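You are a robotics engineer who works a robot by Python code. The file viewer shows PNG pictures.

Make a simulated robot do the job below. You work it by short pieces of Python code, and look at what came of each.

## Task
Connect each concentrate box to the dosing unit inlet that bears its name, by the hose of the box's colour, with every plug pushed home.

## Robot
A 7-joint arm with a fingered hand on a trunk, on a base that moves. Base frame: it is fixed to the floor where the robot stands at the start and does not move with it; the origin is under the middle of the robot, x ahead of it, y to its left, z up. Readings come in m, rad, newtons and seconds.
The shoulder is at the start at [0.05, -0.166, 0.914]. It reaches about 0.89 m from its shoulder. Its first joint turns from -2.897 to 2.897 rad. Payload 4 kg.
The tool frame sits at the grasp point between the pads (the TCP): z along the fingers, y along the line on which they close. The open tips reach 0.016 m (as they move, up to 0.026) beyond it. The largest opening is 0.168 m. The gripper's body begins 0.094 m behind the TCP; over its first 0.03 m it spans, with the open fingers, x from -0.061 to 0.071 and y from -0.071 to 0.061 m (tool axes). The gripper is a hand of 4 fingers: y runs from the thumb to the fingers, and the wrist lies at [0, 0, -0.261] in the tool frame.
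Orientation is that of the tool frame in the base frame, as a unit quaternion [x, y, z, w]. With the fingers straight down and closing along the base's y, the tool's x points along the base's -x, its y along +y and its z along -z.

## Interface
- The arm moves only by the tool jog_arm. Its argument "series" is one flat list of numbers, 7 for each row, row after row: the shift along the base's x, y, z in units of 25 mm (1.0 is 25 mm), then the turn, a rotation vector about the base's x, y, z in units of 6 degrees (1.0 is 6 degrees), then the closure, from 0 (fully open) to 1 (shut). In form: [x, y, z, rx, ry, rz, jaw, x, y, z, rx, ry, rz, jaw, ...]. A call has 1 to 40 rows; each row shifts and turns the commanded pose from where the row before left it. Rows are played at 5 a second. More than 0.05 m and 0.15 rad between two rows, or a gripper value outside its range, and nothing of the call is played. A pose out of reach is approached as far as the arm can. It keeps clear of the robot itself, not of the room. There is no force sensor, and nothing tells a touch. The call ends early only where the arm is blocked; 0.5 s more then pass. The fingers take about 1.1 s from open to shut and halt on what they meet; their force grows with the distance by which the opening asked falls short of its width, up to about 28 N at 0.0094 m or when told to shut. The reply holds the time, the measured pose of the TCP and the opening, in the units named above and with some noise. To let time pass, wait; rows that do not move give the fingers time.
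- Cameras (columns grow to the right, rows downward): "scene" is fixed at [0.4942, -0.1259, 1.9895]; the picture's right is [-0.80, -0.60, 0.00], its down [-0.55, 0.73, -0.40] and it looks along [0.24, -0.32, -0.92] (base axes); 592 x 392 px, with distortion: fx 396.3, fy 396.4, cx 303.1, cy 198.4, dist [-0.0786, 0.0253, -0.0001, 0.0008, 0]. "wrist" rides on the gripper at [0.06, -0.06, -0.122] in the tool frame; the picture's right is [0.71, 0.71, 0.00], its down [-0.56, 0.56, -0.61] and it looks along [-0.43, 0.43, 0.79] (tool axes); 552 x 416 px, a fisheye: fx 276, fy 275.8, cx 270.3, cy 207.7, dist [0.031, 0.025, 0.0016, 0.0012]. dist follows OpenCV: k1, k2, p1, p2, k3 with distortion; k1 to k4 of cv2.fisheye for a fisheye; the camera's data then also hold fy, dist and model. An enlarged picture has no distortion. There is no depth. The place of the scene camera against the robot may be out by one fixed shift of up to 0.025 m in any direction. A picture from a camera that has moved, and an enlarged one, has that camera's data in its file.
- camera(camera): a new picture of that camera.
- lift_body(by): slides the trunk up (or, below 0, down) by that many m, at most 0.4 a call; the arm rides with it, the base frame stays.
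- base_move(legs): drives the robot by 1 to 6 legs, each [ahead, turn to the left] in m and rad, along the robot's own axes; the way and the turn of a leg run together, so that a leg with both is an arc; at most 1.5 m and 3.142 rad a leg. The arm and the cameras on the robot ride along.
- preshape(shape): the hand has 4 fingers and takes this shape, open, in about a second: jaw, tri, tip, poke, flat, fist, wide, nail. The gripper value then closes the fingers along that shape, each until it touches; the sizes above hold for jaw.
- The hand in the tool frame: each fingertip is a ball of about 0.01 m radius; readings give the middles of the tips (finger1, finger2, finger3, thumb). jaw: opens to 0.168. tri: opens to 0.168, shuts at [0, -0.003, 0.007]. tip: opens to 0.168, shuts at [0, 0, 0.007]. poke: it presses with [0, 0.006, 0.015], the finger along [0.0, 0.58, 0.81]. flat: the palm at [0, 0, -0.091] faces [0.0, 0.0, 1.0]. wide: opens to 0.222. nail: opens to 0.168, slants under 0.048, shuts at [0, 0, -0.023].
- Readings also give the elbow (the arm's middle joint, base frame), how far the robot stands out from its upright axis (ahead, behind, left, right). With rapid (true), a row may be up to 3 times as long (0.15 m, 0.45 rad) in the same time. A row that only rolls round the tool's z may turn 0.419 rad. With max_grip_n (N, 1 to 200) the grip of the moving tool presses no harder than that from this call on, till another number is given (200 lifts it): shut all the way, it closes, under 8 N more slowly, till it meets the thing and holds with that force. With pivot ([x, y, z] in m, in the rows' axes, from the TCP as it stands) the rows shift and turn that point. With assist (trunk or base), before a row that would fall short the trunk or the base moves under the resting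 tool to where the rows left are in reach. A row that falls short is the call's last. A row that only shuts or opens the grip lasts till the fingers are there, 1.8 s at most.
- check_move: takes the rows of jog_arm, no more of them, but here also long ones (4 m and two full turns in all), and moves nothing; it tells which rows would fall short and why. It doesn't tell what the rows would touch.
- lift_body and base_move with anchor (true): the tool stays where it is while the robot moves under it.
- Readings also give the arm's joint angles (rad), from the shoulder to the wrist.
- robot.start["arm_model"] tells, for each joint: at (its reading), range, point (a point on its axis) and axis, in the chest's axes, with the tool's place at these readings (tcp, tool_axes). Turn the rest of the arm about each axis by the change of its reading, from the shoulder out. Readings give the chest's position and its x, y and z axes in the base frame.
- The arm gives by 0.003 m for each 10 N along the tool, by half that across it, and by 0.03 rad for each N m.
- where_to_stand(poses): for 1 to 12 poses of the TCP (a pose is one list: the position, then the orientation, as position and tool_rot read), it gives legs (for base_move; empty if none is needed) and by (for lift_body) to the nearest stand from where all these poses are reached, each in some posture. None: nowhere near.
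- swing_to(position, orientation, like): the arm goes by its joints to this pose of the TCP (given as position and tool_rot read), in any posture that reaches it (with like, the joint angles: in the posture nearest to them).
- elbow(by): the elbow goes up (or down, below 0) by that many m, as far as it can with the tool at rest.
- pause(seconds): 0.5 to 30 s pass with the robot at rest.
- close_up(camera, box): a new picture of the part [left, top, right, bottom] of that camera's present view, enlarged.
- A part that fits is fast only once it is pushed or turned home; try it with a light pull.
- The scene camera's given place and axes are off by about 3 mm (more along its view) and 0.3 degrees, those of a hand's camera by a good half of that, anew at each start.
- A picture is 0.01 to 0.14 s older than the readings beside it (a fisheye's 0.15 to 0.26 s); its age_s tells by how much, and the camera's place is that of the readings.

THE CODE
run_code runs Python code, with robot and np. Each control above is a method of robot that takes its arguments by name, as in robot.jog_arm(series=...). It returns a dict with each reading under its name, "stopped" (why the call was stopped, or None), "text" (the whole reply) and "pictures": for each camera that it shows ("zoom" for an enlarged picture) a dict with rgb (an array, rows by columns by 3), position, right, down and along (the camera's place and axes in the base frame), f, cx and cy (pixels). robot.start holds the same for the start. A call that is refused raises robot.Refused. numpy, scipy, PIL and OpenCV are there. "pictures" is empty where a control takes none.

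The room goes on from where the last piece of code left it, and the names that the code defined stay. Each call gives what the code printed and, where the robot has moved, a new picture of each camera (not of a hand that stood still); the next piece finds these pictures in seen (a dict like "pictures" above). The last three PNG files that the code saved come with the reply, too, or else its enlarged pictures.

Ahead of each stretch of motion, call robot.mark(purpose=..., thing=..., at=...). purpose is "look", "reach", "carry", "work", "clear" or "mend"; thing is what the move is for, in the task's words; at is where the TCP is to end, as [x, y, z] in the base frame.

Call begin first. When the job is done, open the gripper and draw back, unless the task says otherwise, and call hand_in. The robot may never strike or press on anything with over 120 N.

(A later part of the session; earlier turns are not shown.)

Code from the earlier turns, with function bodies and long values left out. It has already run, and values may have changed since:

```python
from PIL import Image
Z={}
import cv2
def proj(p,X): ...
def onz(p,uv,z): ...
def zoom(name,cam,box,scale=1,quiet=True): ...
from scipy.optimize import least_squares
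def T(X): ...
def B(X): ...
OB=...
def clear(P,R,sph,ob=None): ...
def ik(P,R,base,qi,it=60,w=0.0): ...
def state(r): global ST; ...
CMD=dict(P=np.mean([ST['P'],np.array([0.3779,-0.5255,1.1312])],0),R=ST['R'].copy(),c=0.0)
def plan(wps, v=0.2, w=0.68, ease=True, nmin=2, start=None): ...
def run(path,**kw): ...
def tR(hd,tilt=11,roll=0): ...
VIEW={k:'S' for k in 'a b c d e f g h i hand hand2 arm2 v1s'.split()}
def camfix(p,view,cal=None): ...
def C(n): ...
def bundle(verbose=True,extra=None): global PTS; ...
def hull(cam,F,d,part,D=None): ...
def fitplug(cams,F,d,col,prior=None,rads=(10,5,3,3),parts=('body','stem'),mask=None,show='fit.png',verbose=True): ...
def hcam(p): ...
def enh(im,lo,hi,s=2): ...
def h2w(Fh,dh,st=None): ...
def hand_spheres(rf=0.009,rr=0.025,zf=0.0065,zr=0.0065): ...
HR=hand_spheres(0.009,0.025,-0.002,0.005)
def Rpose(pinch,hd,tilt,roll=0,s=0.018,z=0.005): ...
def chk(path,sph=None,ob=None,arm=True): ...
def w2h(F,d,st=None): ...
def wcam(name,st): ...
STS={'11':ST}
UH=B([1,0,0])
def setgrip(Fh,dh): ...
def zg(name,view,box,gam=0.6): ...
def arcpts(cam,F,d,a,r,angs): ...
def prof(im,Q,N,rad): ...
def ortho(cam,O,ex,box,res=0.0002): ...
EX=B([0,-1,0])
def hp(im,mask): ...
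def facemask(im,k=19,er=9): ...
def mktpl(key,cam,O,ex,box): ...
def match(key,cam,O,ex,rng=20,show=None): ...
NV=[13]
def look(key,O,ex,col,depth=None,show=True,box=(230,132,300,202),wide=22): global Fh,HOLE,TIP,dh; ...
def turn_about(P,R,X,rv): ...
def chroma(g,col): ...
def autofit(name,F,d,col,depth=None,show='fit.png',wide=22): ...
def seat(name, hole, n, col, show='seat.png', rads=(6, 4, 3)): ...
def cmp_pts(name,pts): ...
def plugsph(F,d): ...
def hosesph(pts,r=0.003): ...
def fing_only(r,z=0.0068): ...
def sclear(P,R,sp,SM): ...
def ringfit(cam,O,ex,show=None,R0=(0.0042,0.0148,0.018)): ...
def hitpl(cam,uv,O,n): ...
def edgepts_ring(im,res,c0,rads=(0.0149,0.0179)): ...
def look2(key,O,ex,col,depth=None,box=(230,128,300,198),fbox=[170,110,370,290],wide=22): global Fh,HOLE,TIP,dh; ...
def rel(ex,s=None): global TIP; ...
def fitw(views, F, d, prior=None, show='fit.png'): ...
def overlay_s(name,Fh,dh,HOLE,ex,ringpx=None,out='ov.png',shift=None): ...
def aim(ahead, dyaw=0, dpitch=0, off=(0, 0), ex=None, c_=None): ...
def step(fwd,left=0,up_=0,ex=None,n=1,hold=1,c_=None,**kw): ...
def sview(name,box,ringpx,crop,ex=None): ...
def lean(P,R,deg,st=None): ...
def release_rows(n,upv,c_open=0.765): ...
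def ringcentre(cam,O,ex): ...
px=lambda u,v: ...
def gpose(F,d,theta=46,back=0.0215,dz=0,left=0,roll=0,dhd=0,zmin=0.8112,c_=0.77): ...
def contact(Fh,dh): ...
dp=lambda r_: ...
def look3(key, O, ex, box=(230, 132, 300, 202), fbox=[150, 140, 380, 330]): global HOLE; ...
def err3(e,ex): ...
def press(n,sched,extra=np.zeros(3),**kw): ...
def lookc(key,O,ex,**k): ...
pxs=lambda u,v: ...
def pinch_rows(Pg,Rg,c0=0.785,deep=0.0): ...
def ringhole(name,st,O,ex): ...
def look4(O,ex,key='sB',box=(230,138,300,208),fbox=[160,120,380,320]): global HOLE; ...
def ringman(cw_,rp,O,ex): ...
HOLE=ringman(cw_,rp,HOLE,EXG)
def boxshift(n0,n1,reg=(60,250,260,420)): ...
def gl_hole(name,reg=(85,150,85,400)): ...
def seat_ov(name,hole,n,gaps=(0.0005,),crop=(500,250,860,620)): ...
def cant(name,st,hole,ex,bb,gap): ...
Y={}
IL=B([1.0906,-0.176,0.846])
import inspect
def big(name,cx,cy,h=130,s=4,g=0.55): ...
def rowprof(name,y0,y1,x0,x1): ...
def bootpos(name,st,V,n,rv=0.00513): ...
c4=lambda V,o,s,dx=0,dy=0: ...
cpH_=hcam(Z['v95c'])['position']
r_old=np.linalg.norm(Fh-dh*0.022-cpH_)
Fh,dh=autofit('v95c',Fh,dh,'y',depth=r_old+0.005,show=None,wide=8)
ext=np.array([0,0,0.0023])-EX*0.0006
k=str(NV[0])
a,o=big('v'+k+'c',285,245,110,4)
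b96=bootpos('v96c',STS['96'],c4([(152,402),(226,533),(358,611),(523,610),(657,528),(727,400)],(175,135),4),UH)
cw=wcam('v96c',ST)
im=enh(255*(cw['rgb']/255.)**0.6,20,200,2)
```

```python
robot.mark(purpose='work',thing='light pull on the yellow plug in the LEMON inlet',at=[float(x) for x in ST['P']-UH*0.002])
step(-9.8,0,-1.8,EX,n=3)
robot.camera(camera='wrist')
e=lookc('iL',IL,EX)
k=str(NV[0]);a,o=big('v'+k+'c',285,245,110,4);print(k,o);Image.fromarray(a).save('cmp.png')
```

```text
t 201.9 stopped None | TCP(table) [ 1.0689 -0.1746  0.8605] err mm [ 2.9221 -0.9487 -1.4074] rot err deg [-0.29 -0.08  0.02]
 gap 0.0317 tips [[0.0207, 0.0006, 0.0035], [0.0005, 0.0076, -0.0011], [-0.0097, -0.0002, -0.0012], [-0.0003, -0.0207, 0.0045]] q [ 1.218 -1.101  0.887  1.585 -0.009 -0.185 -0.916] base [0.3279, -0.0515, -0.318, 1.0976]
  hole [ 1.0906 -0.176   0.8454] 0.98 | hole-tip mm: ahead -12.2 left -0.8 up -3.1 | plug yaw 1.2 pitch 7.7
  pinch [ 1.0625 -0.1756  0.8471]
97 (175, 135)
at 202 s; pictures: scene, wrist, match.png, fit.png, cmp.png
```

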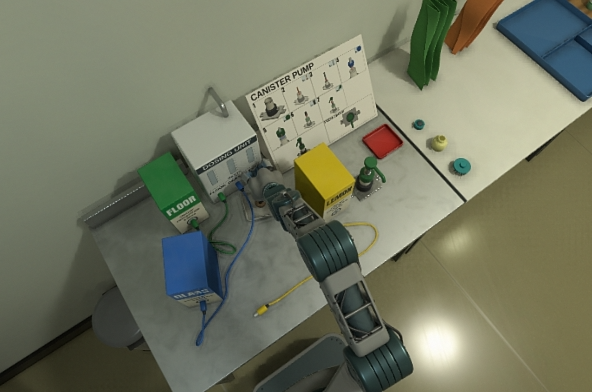

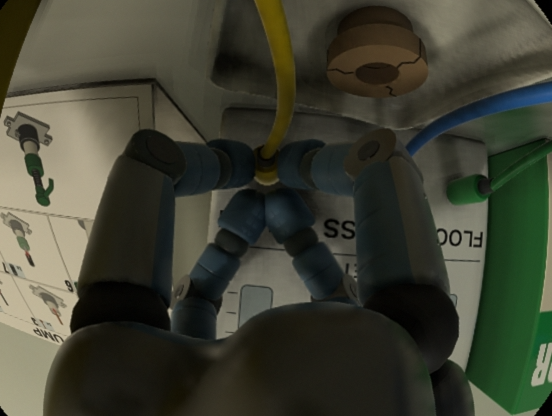

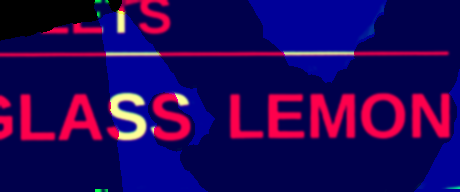

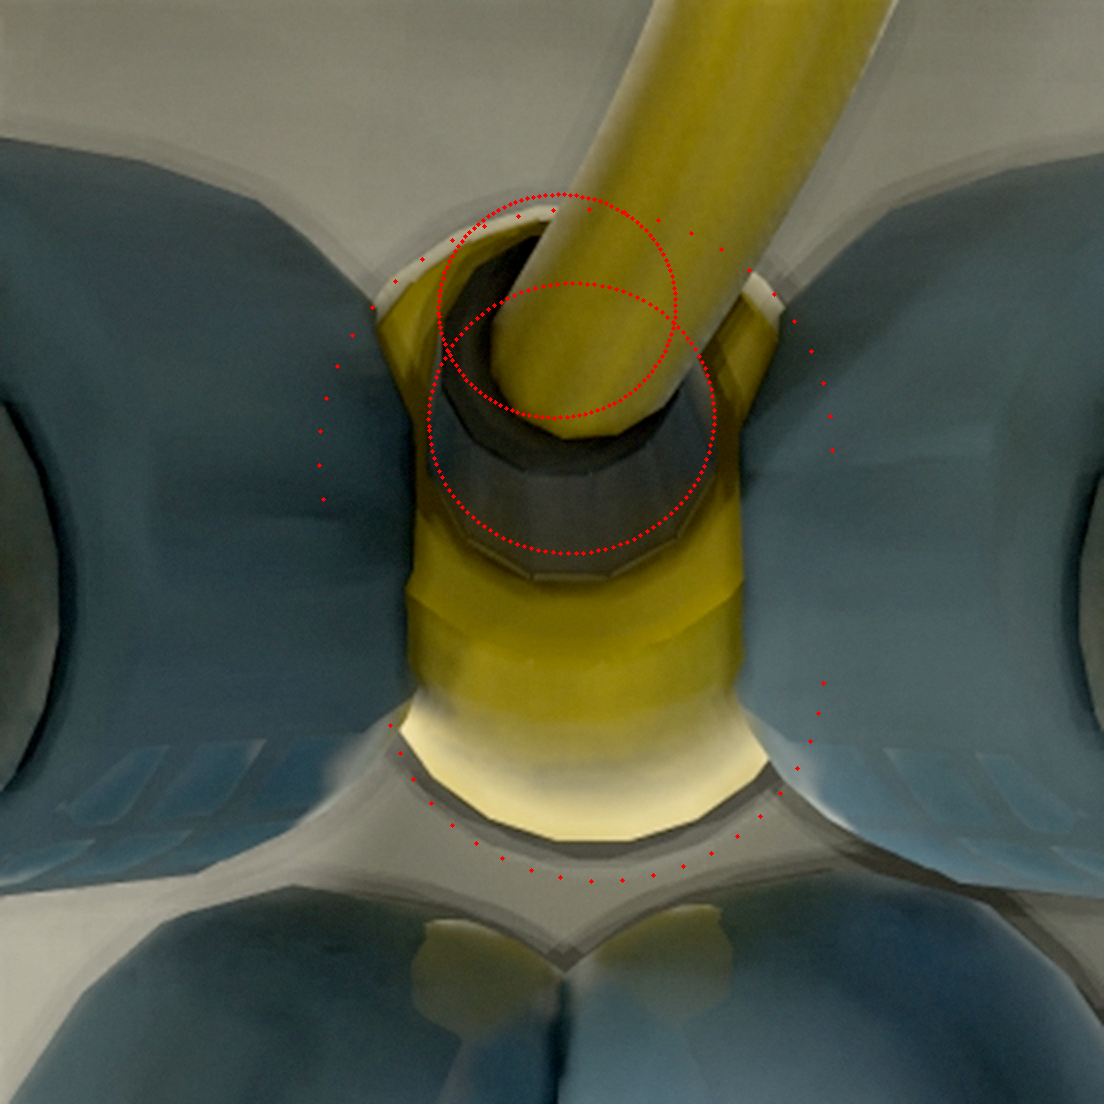

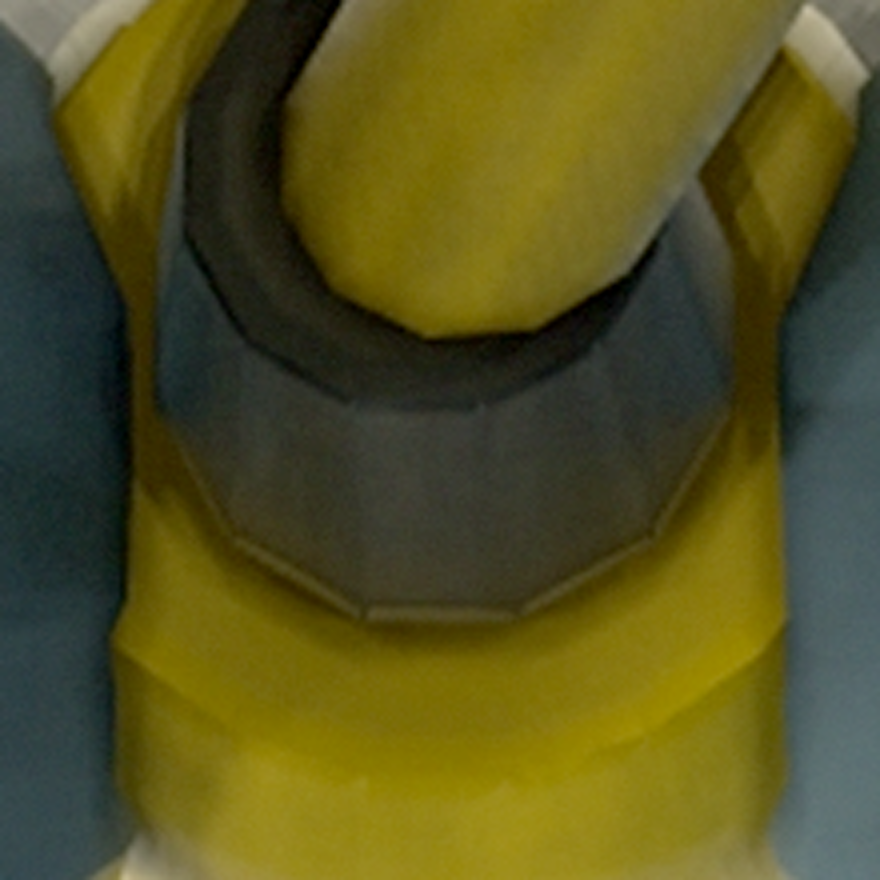

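```python
zoom('s98','scene',[238,292,292,328],1);VIEW['s98']='S'
cs=C('s98')
r=robot.camera(camera='scene');Image.fromarray(r['pictures']['scene']['rgb']).resize((1184,784),Image.LANCZOS).save('sc.png')
Image.fromarray(enh(255*(cs['rgb']/255.)**0.6,20,200,2)).save('s98.png')
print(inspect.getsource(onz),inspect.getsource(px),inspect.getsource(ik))
```

```text
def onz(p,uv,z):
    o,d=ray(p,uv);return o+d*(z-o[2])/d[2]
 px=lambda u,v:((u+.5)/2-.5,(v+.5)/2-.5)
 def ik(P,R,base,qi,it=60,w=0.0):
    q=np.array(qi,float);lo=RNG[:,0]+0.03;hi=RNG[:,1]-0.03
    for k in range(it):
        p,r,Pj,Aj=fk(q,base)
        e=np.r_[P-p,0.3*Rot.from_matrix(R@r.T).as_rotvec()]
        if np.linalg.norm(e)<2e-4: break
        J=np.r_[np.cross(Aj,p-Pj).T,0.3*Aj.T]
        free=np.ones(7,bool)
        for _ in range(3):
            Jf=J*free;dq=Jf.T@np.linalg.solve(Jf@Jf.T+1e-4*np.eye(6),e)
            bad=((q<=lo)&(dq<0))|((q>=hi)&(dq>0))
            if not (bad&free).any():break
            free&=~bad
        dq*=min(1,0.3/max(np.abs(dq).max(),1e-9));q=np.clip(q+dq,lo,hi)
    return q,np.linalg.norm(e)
at 202 s; pictures: sc.png, s98.png
```

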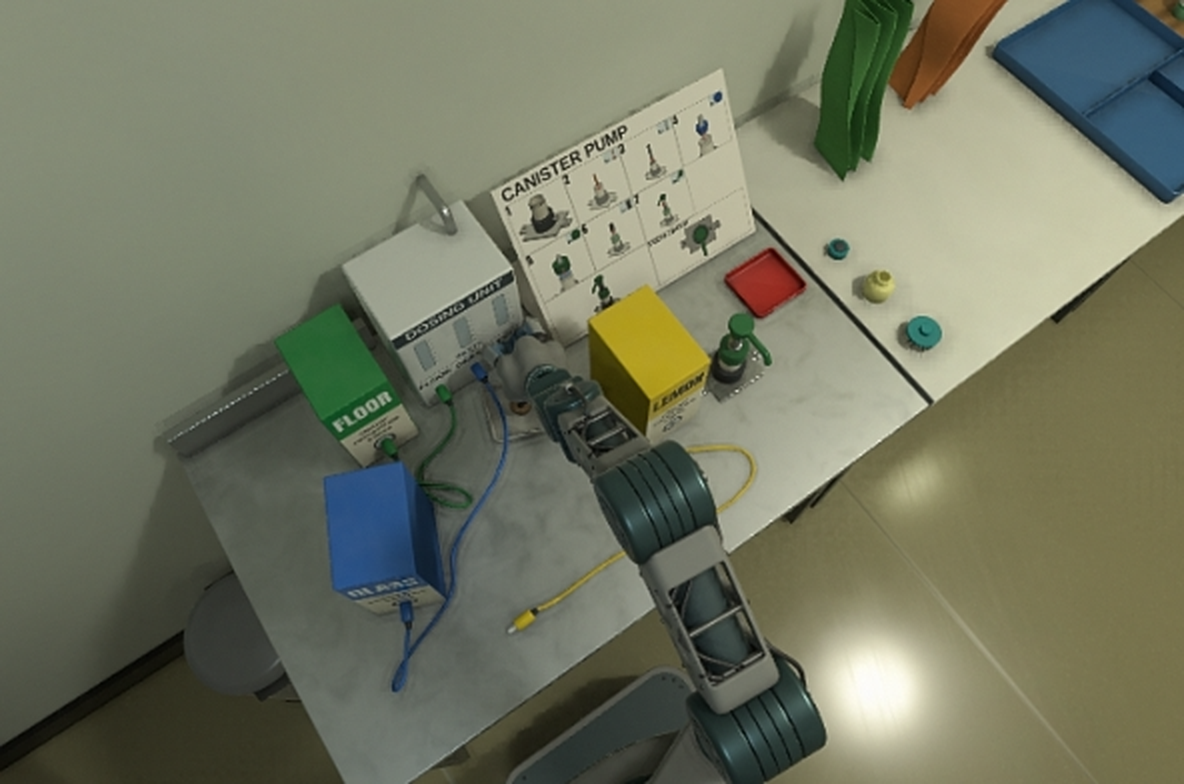

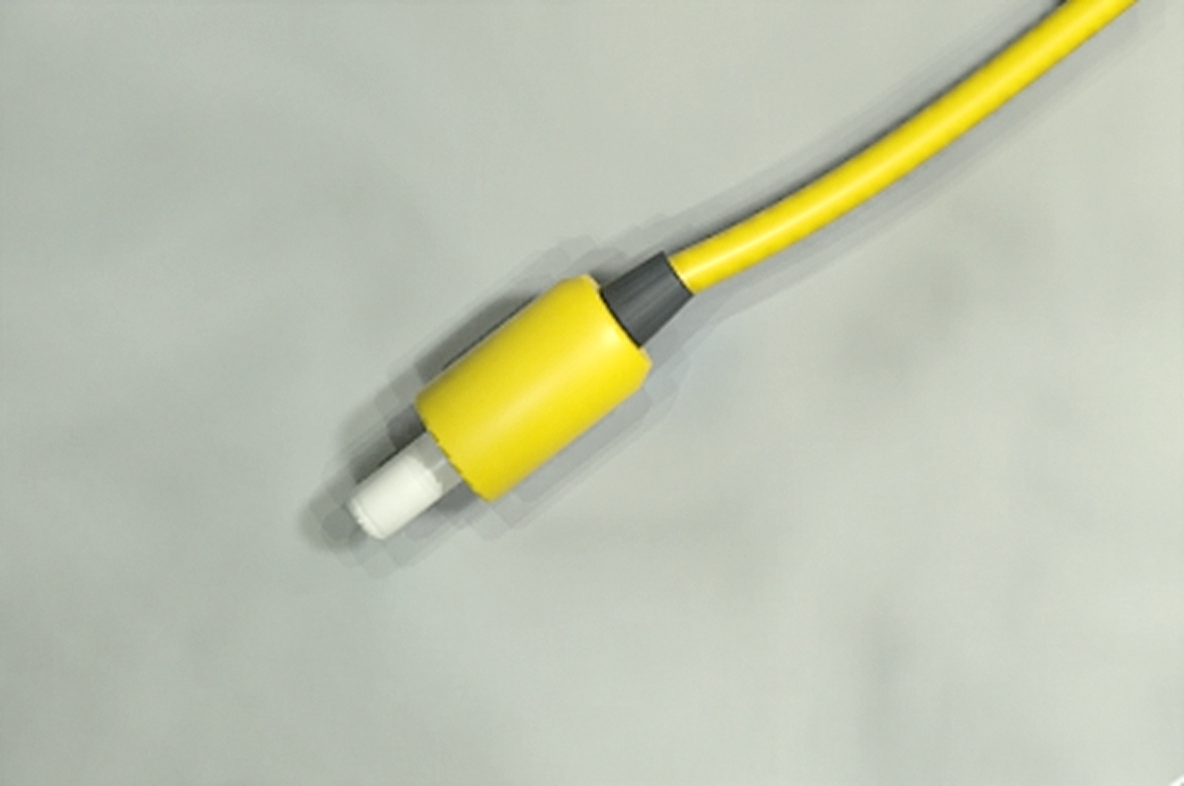

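```python
F0=onz(cs,px(455,450),0.8098);Rr=onz(cs,px(620,320),0.8098);d0=(F0-Rr)/np.linalg.norm(F0-Rr);print(np.linalg.norm(F0-Rr))
print('width',np.linalg.norm(onz(cs,px(415,400),0.8098)-onz(cs,px(490,500),0.8098)))
F2,d2=fitplug([cs],F0,d0,'y',lambda F,d:[(F[2]-0.8098)/0.0001,(d[2]+0.03)/0.02])
Y['y2']=(F2,d2)
sc_=camfix(robot.camera(camera='scene')['pictures']['scene'],'S') if False else None
zoom('s98h','scene',[280,200,400,300],1);VIEW['s98h']='S';ch_=C('s98h')
Image.fromarray(enh(255*(ch_['rgb']/255.)**0.6,20,200,2)).save('s98h.png')
```

```text
0.027400894539815698
width 0.016801516762532182
plug front [0.7175 0.0519 0.8098] heading 92.5 pitch -3.5 rms 0.83 90
at 202 s; pictures: fit.png, s98h.png
```

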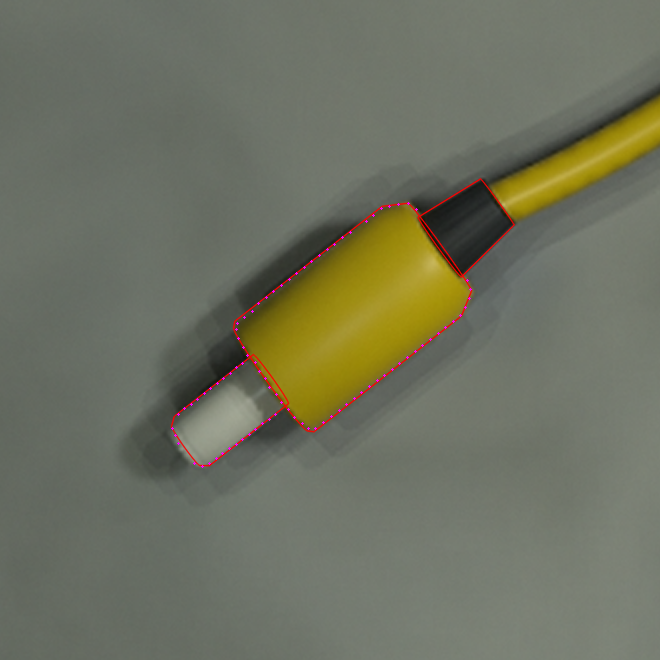

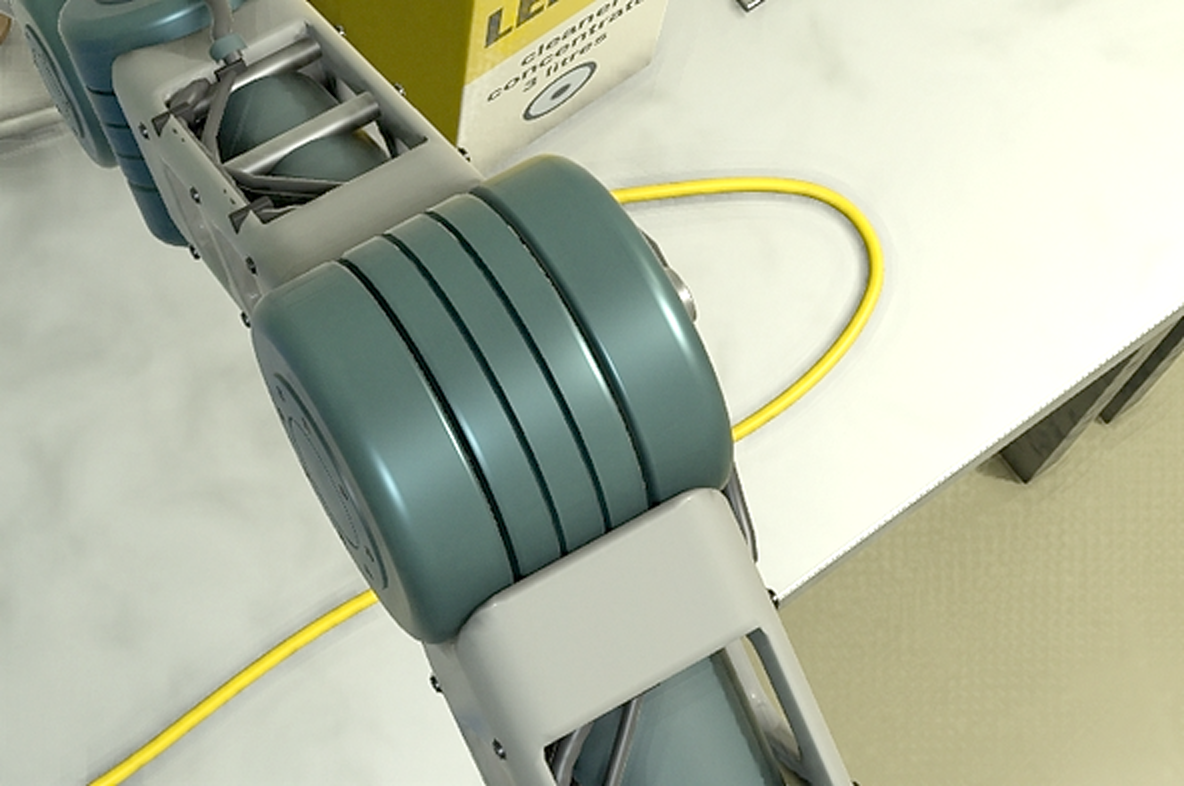

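```python
OB['y1']=dict(c=IL-UH*0.019,h=np.array([0.019,0.009,0.009]),R=OB['b1']['R'].copy())
Fg=F2+B([0.001,0.003,0]);Fg[2]=0.8107;dg=d2.copy();dg[2]=-0.03;dg/=np.linalg.norm(dg)
Pg,Rg=gpose(Fg,dg,theta=48,c_=0.76)
fw=dg*[1,1,0];fw/=np.linalg.norm(fw)
hov=(Pg-fw*0.014+[0,0,0.016]-B([0.001,-0.001,0.001]),Rg,0.74)
rr=release_rows(UH,np.array([0,0,1.]))
W=[(B([1.025,-0.172,0.893]),CMD['R'],0.75),(B([0.93,-0.115,0.912]),tR(20,47,-2),0.74),(B([0.815,-0.035,0.905]),tR(58,46.5),0.74),(hov[0]-fw*0.016+[0,0,0.022]+B([0.012,0,0]),tR(87,46.3),0.74),hov]
pa=rr+plan(W,v=0.2,w=0.65,start=rr[-1])
ob={k:v for k,v in OB.items() if k!='y1'}
chk(pa,None,ob)
for p in pa:
    r_=0.094-0.084*p[2];print(T(p[0]).round(3),round(p[2],3),{k:round(v*1e3) for k,v in clear(p[0],p[1],hand_spheres(r_,r_)).items() if v<0.03})
```

```text
19 rows; hand {'lemon': 0.0355, 'dos': -0.0016, 'tray': 0.0116, 'table': 0.0147, 'poster': 0.0102, 'b1': 0.0207} arm {'lemon': 0.0427} [ 1.63 -1.33  0.82  1.93 -0.9   0.52 -2.29]
every row is in reach

[ 1.066 -0.174  0.862] 0.83 {'dos': -2, 'tray': 13, 'poster': 13, 'b1': 21, 'y1': -3}
[ 1.061 -0.174  0.864] 0.795 {'dos': 2, 'tray': 12, 'poster': 11, 'b1': 22, 'y1': -1}
[ 1.055 -0.174  0.874] 0.765 {'dos': 7, 'tray': 20, 'poster': 10, 'b1': 24, 'y1': 3}
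[ 1.044 -0.173  0.882] 0.76 {'dos': 18, 'tray': 28, 'poster': 10, 'b1': 28, 'y1': 12}
[ 1.018 -0.171  0.895] 0.749 {'poster': 22}
[ 0.984 -0.155  0.905] 0.746 {}
[ 0.956 -0.134  0.91 ] 0.743 {}
[ 0.933 -0.117  0.912] 0.74 {}
[ 0.912 -0.103  0.912] 0.74 {}
[ 0.89  -0.087  0.911] 0.74 {}
[ 0.868 -0.071  0.91 ] 0.74 {}
[ 0.845 -0.055  0.908] 0.74 {}
[ 0.823 -0.04   0.906] 0.74 {}
[ 0.8   -0.027  0.903] 0.74 {}
[ 0.778 -0.016  0.896] 0.74 {}
[ 0.757 -0.006  0.886] 0.74 {}
[0.737 0.007 0.873] 0.74 {}
[0.724 0.021 0.857] 0.74 {'table': 25}
[0.719 0.028 0.846] 0.74 {'table': 15}
at 202 s; pictures: scene, wrist
```

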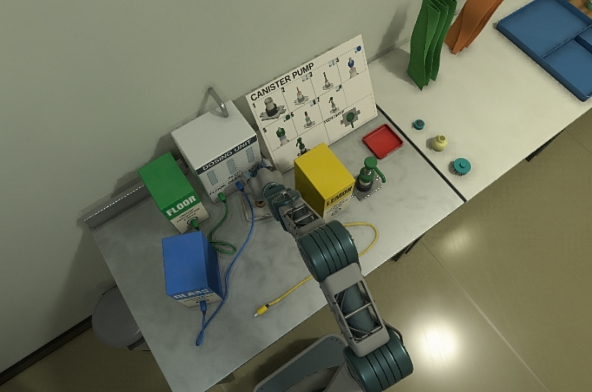

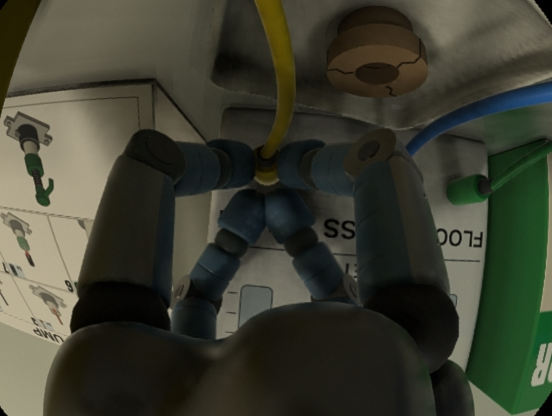

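```python
P0,R0=CMD['P'].copy(),CMD['R'].copy();up1=np.array([0,0,1.])
rr=[(P0+UH*f_*1e-3+up1*u_*1e-3,R0,c_) for f_,u_,c_ in((-0.5,-0.5,0.835),(-6,2,0.80),(-14,12,0.77),(-28,23,0.76))]
robot.mark(purpose='clear',thing='yellow plug in the LEMON inlet',at=[float(x) for x in rr[-1][0]])
run(rr)
W=[(B([1.01,-0.168,0.898]),CMD['R'],0.75)]+W[1:]
pa=plan(W,v=0.2,w=0.65)
robot.mark(purpose='reach',thing='other plug of the yellow hose',at=[float(x) for x in Pg])
run(pa+[pa[-1]])
zoom('s99','scene',[232,160,280,196],1);VIEW['s99']='S'
seat('s99',PTS['iL'],UH,'y')
robot.camera(camera='wrist')
STS['99']=ST;zg('v99c','99',[225,105,305,185])
```

```text
t 203.2 stopped None | TCP(table) [ 1.0395 -0.1753  0.8846] err mm [ 1.4772 -1.6469 -0.3074] rot err deg [-0.26  0.18 -0.19]
 gap 0.0397 tips [[0.028, 0.0, 0.0057], [0.0002, 0.0266, 0.0051], [-0.0272, 0.0001, 0.0057], [0.0, -0.0277, 0.0055]] q [ 1.279 -1.168  0.768  1.712 -0.005 -0.194 -0.913] base [0.3278, -0.0514, -0.318, 1.0976]
t 207.0 stopped None | TCP(table) [0.7192 0.027  0.8469] err mm [ 0.4647 -0.8054  0.4492] rot err deg [-0.12 -0.26 -0.16]
 gap 0.0437 tips [[0.0317, 0.0001, 0.0066], [0.0006, 0.0307, 0.0065], [-0.0313, 0.0001, 0.0061], [0.0002, -0.0311, 0.0059]] q [ 1.611 -1.311  0.794  1.951 -0.89   0.51  -2.286] base [0.3278, -0.0514, -0.318, 1.095]
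gap mm 4.03 yaw -1.6
at 207 s; pictures: scene, wrist, s99.png, seat.png, v99c.png
```

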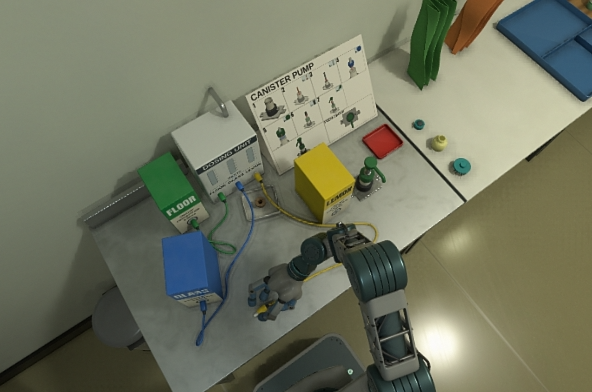

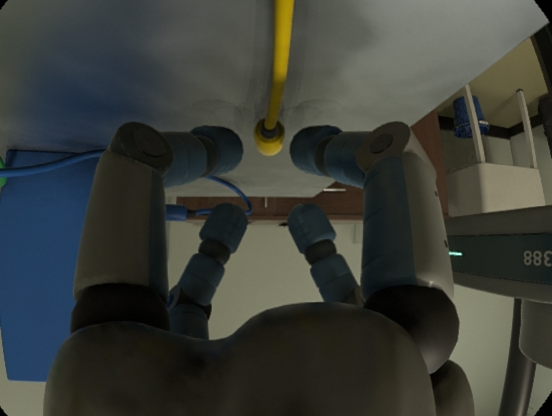

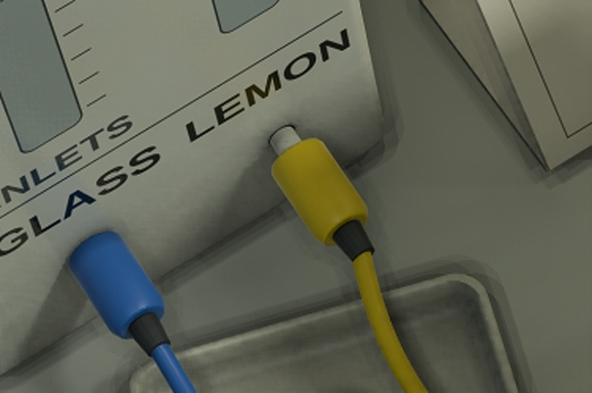

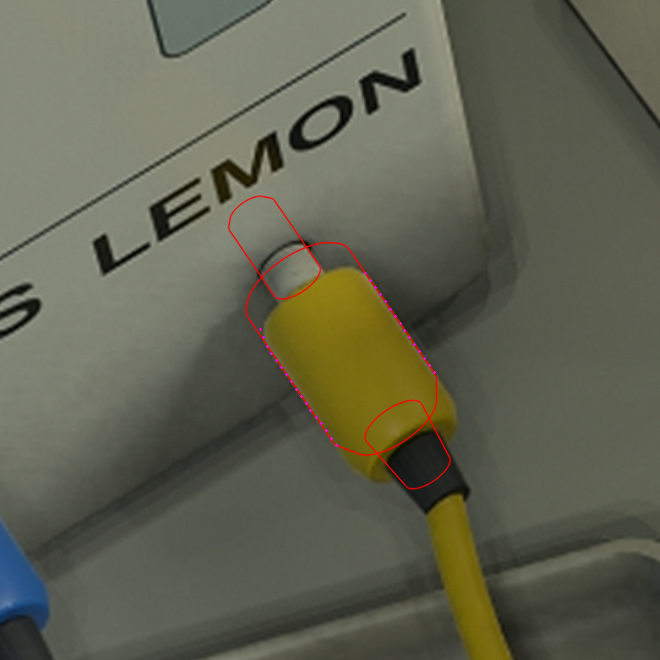

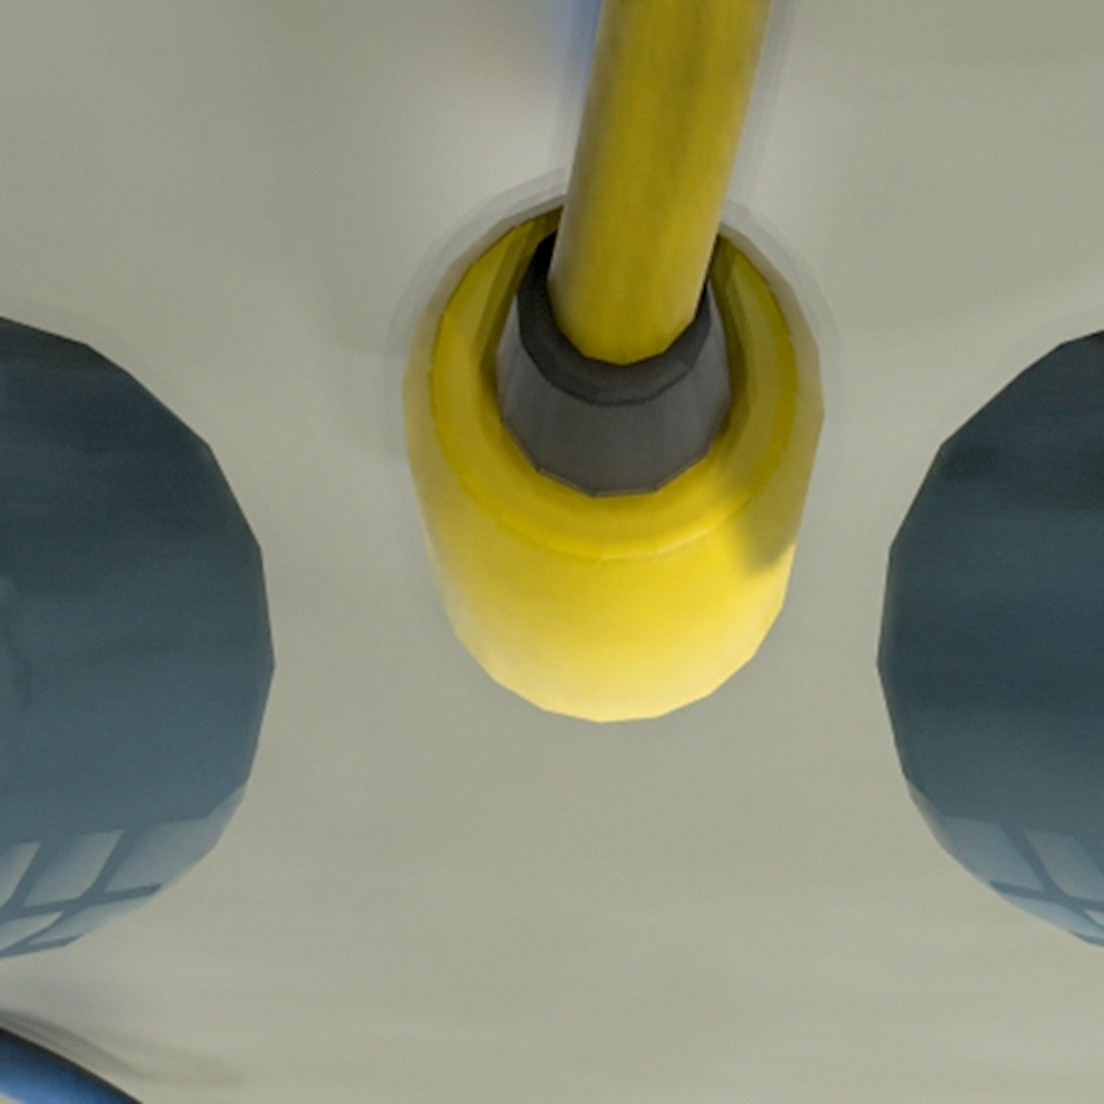

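```python
zoom('s99b','scene',[246,166,276,190],1);VIEW['s99b']='S';cs=C('s99b');print(cs['f'],C('s99')['f'])
cs=C('s99')
im=cv2.resize(enh(255*(cs['rgb']/255.)**0.6,20,200,1),None,fx=3,fy=3,interpolation=cv2.INTER_CUBIC)
Image.fromarray(im[300:1179,100:1300]).save('s99x.png')
Fy,dy=fitplug([cs],PTS['iL']-UH*0.009,UH,'y',lambda F,d:list(np.cross(F+d*0.009-PTS['iL'],UH)/0.0002),rads=(8,4,3),parts=('body',))
print('gap',(PTS['iL']-Fy)@UH)
```

```text
5846.8 4307.4
plug front [ 1.0825 -0.1759  0.8422] heading -0.9 pitch 3.2 rms 0.5 64
gap 0.008514930275936613
at 207 s; pictures: s99b.png, s99x.png, fit.png
```

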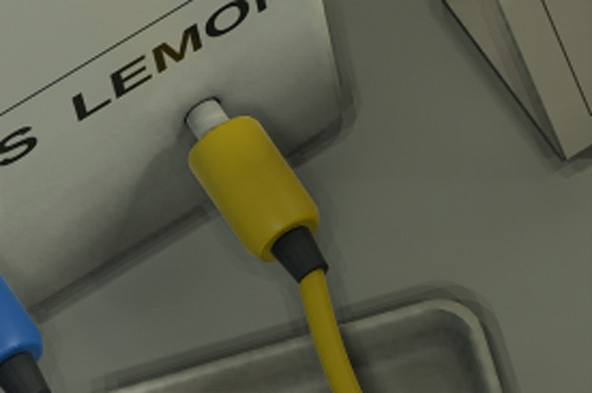

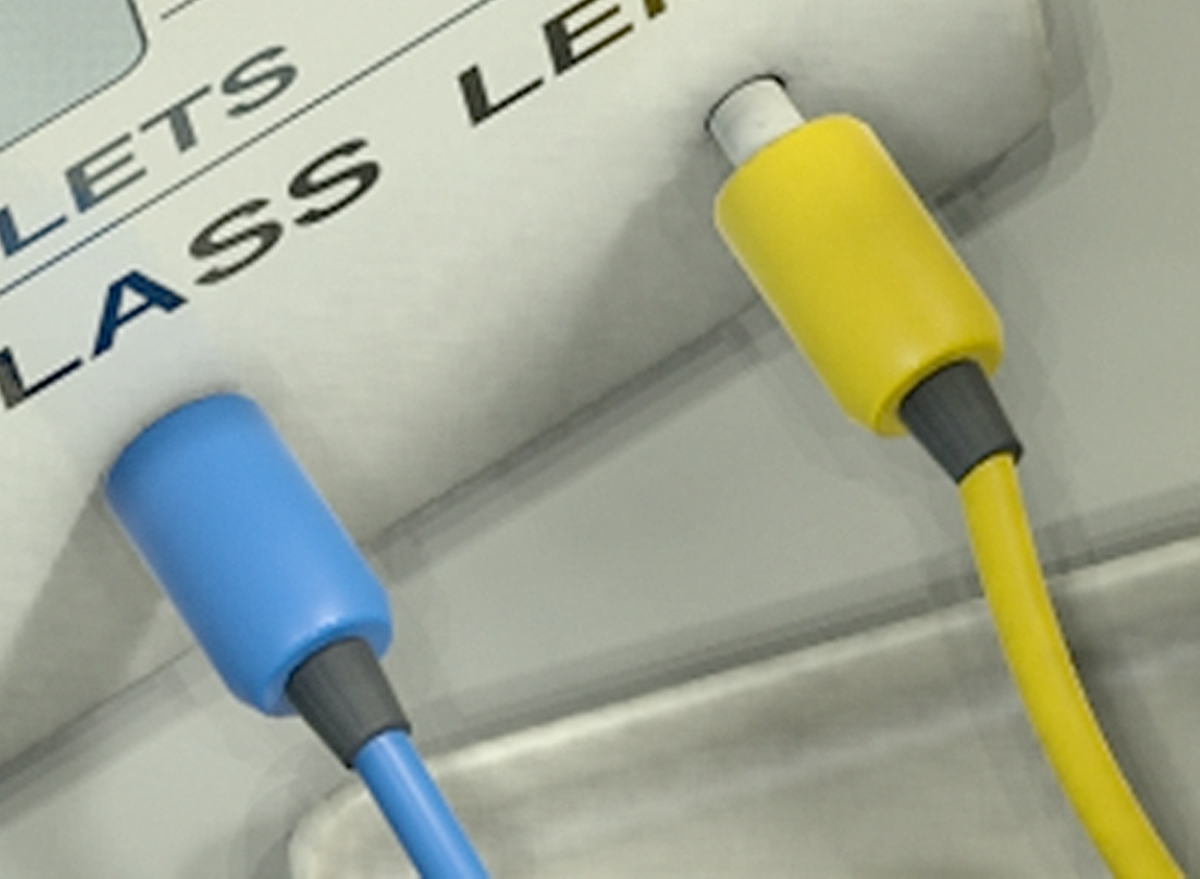

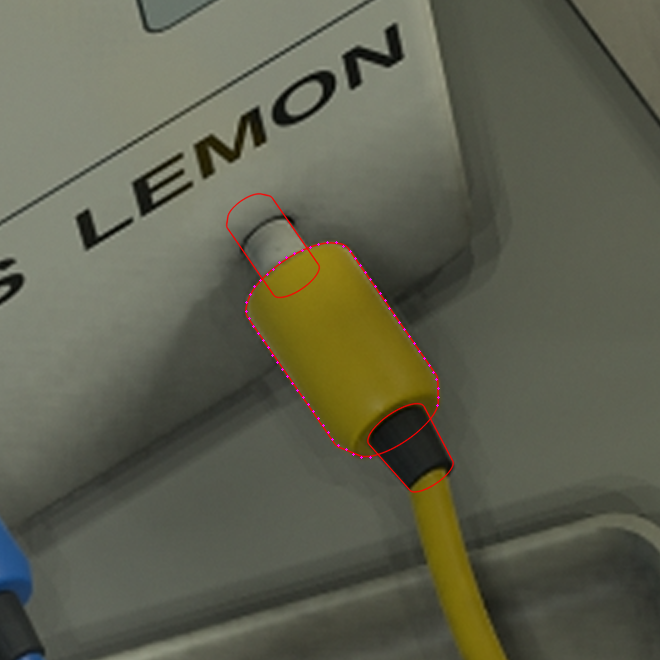

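```python
def refit(name,st,col,gap,hole,n=UH,wide=22,show=None,dz=-0.001):
    F,d=w2h(hole-n*gap+[0,0,dz],n,st)
    F,d=autofit(name,F,d,col,show=show,wide=wide);Fw,dw=h2w(F,d,st);ex=np.cross(n,[0,0,1.])
    X=Fw+dw*((hole-Fw)@n)/(dw@n)-hole;Rr=Fw-dw*0.028-hole
    print('   gap %.1f | axis at face: left %.2f up %.2f | rear left %.2f up %.2f | yaw %.1f pitch %.1f'%((hole-Fw)@n*1e3,-X@ex*1e3,X[2]*1e3,-Rr@ex*1e3,Rr[2]*1e3,np.degrees(np.arcsin(-dw@ex)),np.degrees(np.arcsin(dw[2]))));return F,d
IG=B([1.0906,-0.111,0.846])
for k,g in(('67',0.0086),('68',0.0044),('69',0),('70',0)):
    H_=match('iG',wcam('v'+k+'b',STS[k]),IG,EX,rng=14)[0];print(k,T(H_));refit('v'+k+'c',STS[k],'b',g,H_)
for k,gs in(('94',(0.0118,0.0168)),('95',(0.007,0.012)),('96',(0.001,0.0045)),('97',(0.001,0.0045))):
    H_=match('iL',wcam('v'+k+'b',STS[k]),IL,EX,rng=14)[0];print(k,T(H_))
    for g in gs: refit('v'+k+'c',STS[k],'y',g,H_)
```

```text
67 [ 1.0906 -0.1113  0.846 ]
v67c front [  1.7  -0.8 -20. ] tip [ 12.2  -1.  -29.3] yaw -0.9 pitch -42.0 rms 1.01 [33, 20]
   gap 9.0 | axis at face: left 0.68 up -4.39 | rear left 0.44 up -1.32 | yaw 0.4 pitch -4.8
68 [ 1.0906 -0.1113  0.8461]
v68c front [ -0.6  -0.5 -19.8] tip [  8.4  -0.6 -30.5] yaw -0.4 pitch -49.7 rms 1.14 [33, 26]
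   gap 4.7 | axis at face: left 0.56 up -3.11 | rear left 0.02 up -2.49 | yaw 0.9 pitch -1.1
69 [ 1.0906 -0.1109  0.8457]
v69c front [  0.8  -0.9 -19.7] tip [ 10.3  -1.1 -30. ] yaw -1.4 pitch -47.4 rms 0.67 [33, 27]
   gap -0.1 | axis at face: left 0.09 up -0.09 | rear left -0.03 up -0.73 | yaw 0.3 pitch 1.3
70 [ 1.0906 -0.1103  0.8462]
v70c front [  0.2  -1.2 -20.6] tip [  9.   -1.5 -31.5] yaw -2.3 pitch -50.9 rms 0.63 [33, 29]
   gap 0.0 | axis at face: left 0.10 up -0.21 | rear left 0.08 up -1.35 | yaw 0.0 pitch 2.3
94 [ 1.0906 -0.1761  0.847 ]
v94c front [  2.1   0.8 -24.4] tip [ 12.5   1.3 -33.7] yaw 2.5 pitch -41.6 rms 0.71 [33, 29]
   gap 12.2 | axis at face: left -0.38 up -0.55 | rear left -0.75 up -2.29 | yaw 0.5 pitch 2.5
v94c front [ -0.6   0.8 -20.5] tip [  9.7   1.3 -29.9] yaw 2.5 pitch -42.4 rms 0.75 [33, 29]
   gap 16.8 | axis at face: left -0.14 up 0.34 | rear left -0.47 up -0.99 | yaw 0.4 pitch 1.7
95 [ 1.0906 -0.1758  0.8467]
v95c front [  2.4   0.8 -23.9] tip [ 13.    1.3 -33.1] yaw 2.5 pitch -41.1 rms 0.71 [33, 29]
   gap 7.4 | axis at face: left -0.12 up -0.53 | rear left -0.61 up -2.28 | yaw 0.8 pitch 2.8
v95c front [ -0.2   0.9 -20.1] tip [ 10.2   1.3 -29.4] yaw 2.5 pitch -41.9 rms 0.69 [33, 29]
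   gap 12.0 | axis at face: left 0.16 up 0.45 | rear left -0.33 up -0.98 | yaw 0.7 pitch 2.1
96 [ 1.0906 -0.1757  0.8461]
v96c front [  1.    0.9 -25. ] tip [ 10.7   1.5 -35.1] yaw 3.2 pitch -46.3 rms 0.84 [33, 29]
   gap 1.0 | axis at face: left -0.03 up -0.34 | rear left -0.41 up -0.99 | yaw 0.7 pitch 1.3
v96c front [ -0.8   1.  -22.2] tip [  8.7   1.5 -32.4] yaw 3.1 pitch -46.7 rms 0.57 [33, 29]
   gap 4.3 | axis at face: left 0.15 up 0.19 | rear left -0.20 up -0.29 | yaw 0.6 pitch 0.9
97 [ 1.0906 -0.176   0.8454]
v97c front [  1.7   0.5 -25.8] tip [ 11.3   0.7 -36. ] yaw 1.6 pitch -46.5 rms 0.9 [33, 29]
   gap 1.1 | axis at face: left -0.08 up -0.52 | rear left -0.05 up -1.71 | yaw -0.0 pitch 2.3
v97c front [ -0.2   0.5 -23. ] tip [  9.3   0.8 -33.3] yaw 1.6 pitch -46.9 rms 0.65 [33, 29]
   gap 4.5 | axis at face: left 0.07 up 0.01 | rear left 0.14 up -1.08 | yaw -0.1 pitch 1.9
at 207 s; pictures: none, as the robot has not moved
```

```python
Fm=IL-UH*0.0085+[0,0,-0.0005];dm=UH*np.cos(np.radians(2.5))+np.array([0,0,np.sin(np.radians(2.5))])
def midpose(X,tilt,c_,hd=0,roll=0):
    # hand pose that holds the middle between the two low tips at X for the closure c_
    r_=max(0.094-0.084*c_,0.0215);z_=np.interp(r_,[0.0215,0.0245,0.027],[0.005,0.0062,0.0068])
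    return Rpose(X,hd,tilt,roll,s=r_/np.sqrt(2),z=z_)
Xm=Fm-dm*0.0215
Pm,Rm=midpose(Xm,50,0.775);print(T(Xm),T(Pm))
hovm=(Pm-UH*0.016+[0,0,0.008]-B([0.001,-0.001,0.0008]),Rm,0.765)
W=[(CMD['P']+B([0.018,-0.018,0.028]),tR(87,46.3),0.745),(B([0.815,-0.04,0.905]),tR(58,47),0.75),(B([0.93,-0.12,0.908]),tR(20,49),0.755),(B([1.005,-0.170,0.89]),tR(2,50),0.76),hovm]
pa=plan(W,v=0.2,w=0.65)
chk(pa,None,ob)
for p in pa+[(Pm,Rm,0.775)]:
    r_=0.094-0.084*p[2];print(T(p[0]).round(3),round(p[2],3),{k:round(v*1e3) for k,v in clear(p[0],p[1],hand_spheres(r_,r_)).items() if v<0.03})
P_,R_=midpose(Xm+UH*0.0085,50,0.875);print({k:round(v*1e3) for k,v in clear(P_,R_,HR).items() if v<0.03})
```

```text
[ 1.0606 -0.176   0.8446] [ 1.0685 -0.176   0.8646]
16 rows; hand {'lemon': 0.0268, 'dos': 0.011, 'tray': 0.0195, 'table': 0.0255, 'poster': 0.0039, 'b1': 0.0254} arm {'lemon': 0.0253} [ 1.24 -1.04  0.83  1.67 -0.16 -0.22 -0.95]
every row is in reach

[0.725 0.022 0.857] 0.742 {'table': 26}
[0.739 0.008 0.876] 0.745 {}
[ 0.76  -0.007  0.889] 0.747 {}
[ 0.779 -0.018  0.898] 0.748 {}
[ 0.798 -0.029  0.903] 0.749 {}
[ 0.817 -0.042  0.905] 0.75 {}
[ 0.839 -0.056  0.906] 0.751 {}
[ 0.86  -0.071  0.907] 0.752 {}
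[ 0.883 -0.087  0.908] 0.753 {}
[ 0.905 -0.103  0.908] 0.754 {}
[ 0.927 -0.118  0.908] 0.755 {}
[ 0.95  -0.136  0.906] 0.756 {}
[ 0.977 -0.158  0.899] 0.758 {}
[ 1.012 -0.171  0.888] 0.761 {'lemon': 28, 'poster': 23}
[ 1.039 -0.175  0.877] 0.764 {'lemon': 27, 'dos': 23, 'tray': 25, 'poster': 5, 'y1': 15}
[ 1.052 -0.175  0.872] 0.765 {'lemon': 27, 'dos': 11, 'tray': 20, 'poster': 4, 'b1': 25, 'y1': 5}
[ 1.069 -0.176  0.865] 0.775 {'lemon': 26, 'dos': -6, 'tray': 14, 'poster': 3, 'b1': 20, 'y1': 1}
{'lemon': 26, 'dos': 3, 'tray': 14, 'poster': 10, 'b1': 18, 'y1': -1}
at 207 s; pictures: scene, wrist
```

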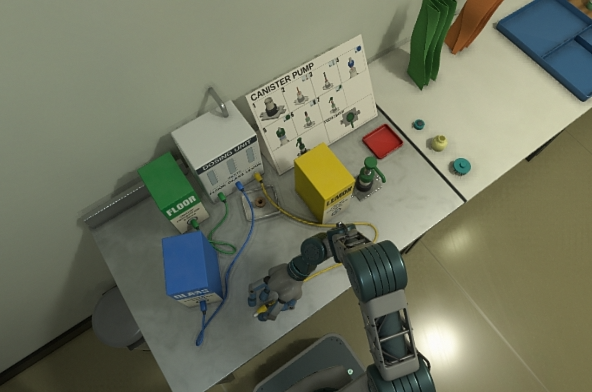

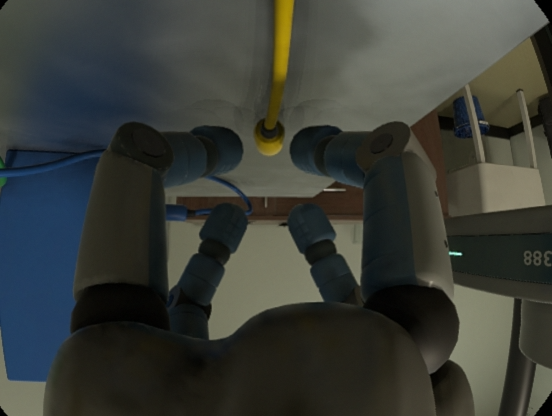

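```python
zoom('s99p','scene',[235,85,325,185],1);VIEW['s99p']='S';cp_=C('s99p')
Image.fromarray(enh(255*(cp_['rgb']/255.)**0.6,20,200,2)).save('s99p.png')
for th in(54,56,58,60,62):
    for back,c_ in((0.0245,0.785),(0.0235,0.81)):
        P_,R_=midpose(Fm-dm*back,th,c_);r_=0.094-0.084*c_
        print(th,back,T(P_).round(4),{k:round(v*1e3,1) for k,v in clear(P_,R_,hand_spheres(r_,r_)).items() if v<0.03})
    P_,R_=midpose(IL-UH*0.0235,th,0.875);print('   home',{k:round(v*1e3) for k,v in clear(P_,R_,HR).items() if v<0.03})
```

```text
54 0.0245 [ 1.0638 -0.176   0.8645] {'lemon': 25.5, 'dos': 0.3, 'tray': 13.4, 'poster': 3.8, 'b1': 21.4, 'y1': 0.8}
54 0.0235 [ 1.0641 -0.176   0.8632] {'lemon': 25.3, 'dos': 0.8, 'tray': 13.7, 'poster': 4.9, 'b1': 22.1, 'y1': -0.6}
   home {'lemon': 25, 'dos': 7, 'tray': 14, 'poster': 10, 'b1': 19, 'y1': -1}
56 0.0245 [ 1.0631 -0.176   0.8647] {'lemon': 24.5, 'dos': 1.4, 'tray': 13.4, 'poster': 3.8, 'b1': 21.4, 'y1': 0.8}
56 0.0235 [ 1.0635 -0.176   0.8634] {'lemon': 24.3, 'dos': 1.9, 'tray': 13.7, 'poster': 4.9, 'b1': 22.1, 'y1': -0.6}
   home {'lemon': 24, 'dos': 8, 'tray': 13, 'poster': 10, 'b1': 19, 'y1': -1}
58 0.0245 [ 1.0624 -0.176   0.8649] {'lemon': 24.0, 'dos': 2.6, 'tray': 13.4, 'poster': 3.8, 'b1': 21.5, 'y1': 0.8}
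58 0.0235 [ 1.0628 -0.176   0.8635] {'lemon': 24.0, 'dos': 3.0, 'tray': 13.5, 'poster': 4.9, 'b1': 22.2, 'y1': -0.6}
   home {'lemon': 24, 'dos': 8, 'tray': 13, 'poster': 10, 'b1': 19, 'y1': -1}
60 0.0245 [ 1.0617 -0.176   0.865 ] {'lemon': 24.0, 'dos': 3.8, 'tray': 13.3, 'poster': 3.8, 'b1': 21.5, 'y1': 0.8}
60 0.0235 [ 1.0621 -0.176   0.8636] {'lemon': 24.0, 'dos': 4.1, 'tray': 13.2, 'poster': 4.9, 'b1': 22.2, 'y1': -0.6}
   home {'lemon': 24, 'dos': 9, 'tray': 13, 'poster': 10, 'b1': 19, 'y1': -1}
62 0.0245 [ 1.0609 -0.176   0.8651] {'lemon': 24.0, 'dos': 5.0, 'tray': 13.1, 'table': 29.5, 'poster': 3.8, 'b1': 21.5, 'y1': 0.8}
62 0.0235 [ 1.0615 -0.176   0.8638] {'lemon': 24.0, 'dos': 5.2, 'tray': 12.9, 'table': 28.1, 'poster': 4.9, 'b1': 22.2, 'y1': -0.6}
   home {'lemon': 24, 'dos': 10, 'tray': 9, 'table': 26, 'poster': 10, 'b1': 19, 'y1': -1}
at 207 s; pictures: s99p.png
```

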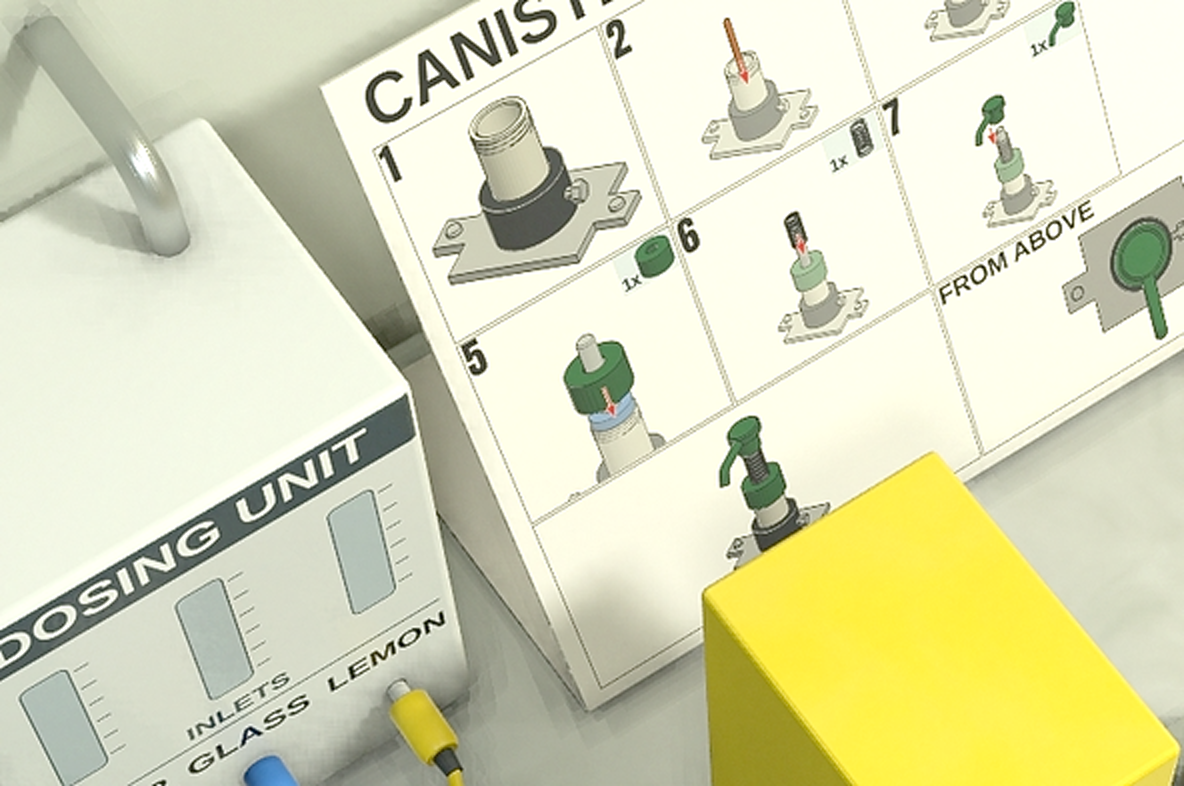

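```python
print('poster corner',T(onz(cp_,px(588,710),0.801)),T(onz(cp_,px(440,520),0.801)))
Xm=Fm-dm*0.0245
Pm,Rm=midpose(Xm,58,0.785)
hovm=(Pm-UH*0.014+[0,0,0.005]-B([0.001,-0.001,0.0008]),Rm,0.77)
W=[(CMD['P']+B([0.018,-0.018,0.028]),tR(87,46.3),0.745),(B([0.815,-0.04,0.905]),tR(58,49),0.75),(B([0.93,-0.12,0.908]),tR(20,54),0.755),(B([1.005,-0.170,0.888]),tR(2,57.5),0.76),hovm]
pa=plan(W,v=0.2,w=0.65)
chk(pa,None,ob)
assert T(onz(cp_,px(588,710),0.801))[1]<-0.235
robot.mark(purpose='mend',thing='yellow plug not home in the LEMON inlet',at=[float(x) for x in Pm])
run(pa+[pa[-1]])
robot.camera(camera='wrist')
STS['100']=ST;zg('v100c','100',[230,124,300,194]);zg('v100b','100',[150,140,380,330])
H_,s=match('iL',wcam('v100b',ST),IL,EX,rng=14,show='match.png');print(T(H_),s)
Fh,dh=refit('v100c',ST,'y',0.0085,H_,show='fit.png')
```

```text
poster corner [ 1.0552 -0.2451  0.801 ] [ 1.1706 -0.2437  0.801 ]
16 rows; hand {'lemon': 0.0253, 'dos': 0.0171, 'tray': 0.016, 'table': 0.0255, 'poster': 0.0044, 'b1': 0.026} arm {'lemon': 0.0168} [ 1.27 -1.06  0.87  1.75 -0.2  -0.47 -0.99]
every row is in reach

t 210.7 stopped None | TCP(table) [ 1.0484 -0.1758  0.8702] err mm [ 0.9902 -0.7679  1.1387] rot err deg [-0.1  -0.31  0.13]
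 gap 0.0392 tips [[0.0297, 0.0002, 0.0056], [0.0005, 0.0292, 0.0072], [-0.0287, 0.0, 0.0062], [0.0003, -0.0289, 0.0076]] q [ 1.274 -1.066  0.867  1.747 -0.199 -0.471 -0.993] base [0.3278, -0.0514, -0.318, 1.0924]
[ 1.0906 -0.177   0.8467] 1.0
v100c front [ -2.7  -0.8 -41.2] tip [  5.3  -1.1 -52.7] yaw -2.2 pitch -55.3 rms 0.53 [33, 29]
   gap 8.6 | axis at face: left 0.28 up 0.01 | rear left 0.98 up -1.88 | yaw -1.1 pitch 3.0
at 211 s; pictures: scene, wrist, v100b.png, match.png, fit.png
```

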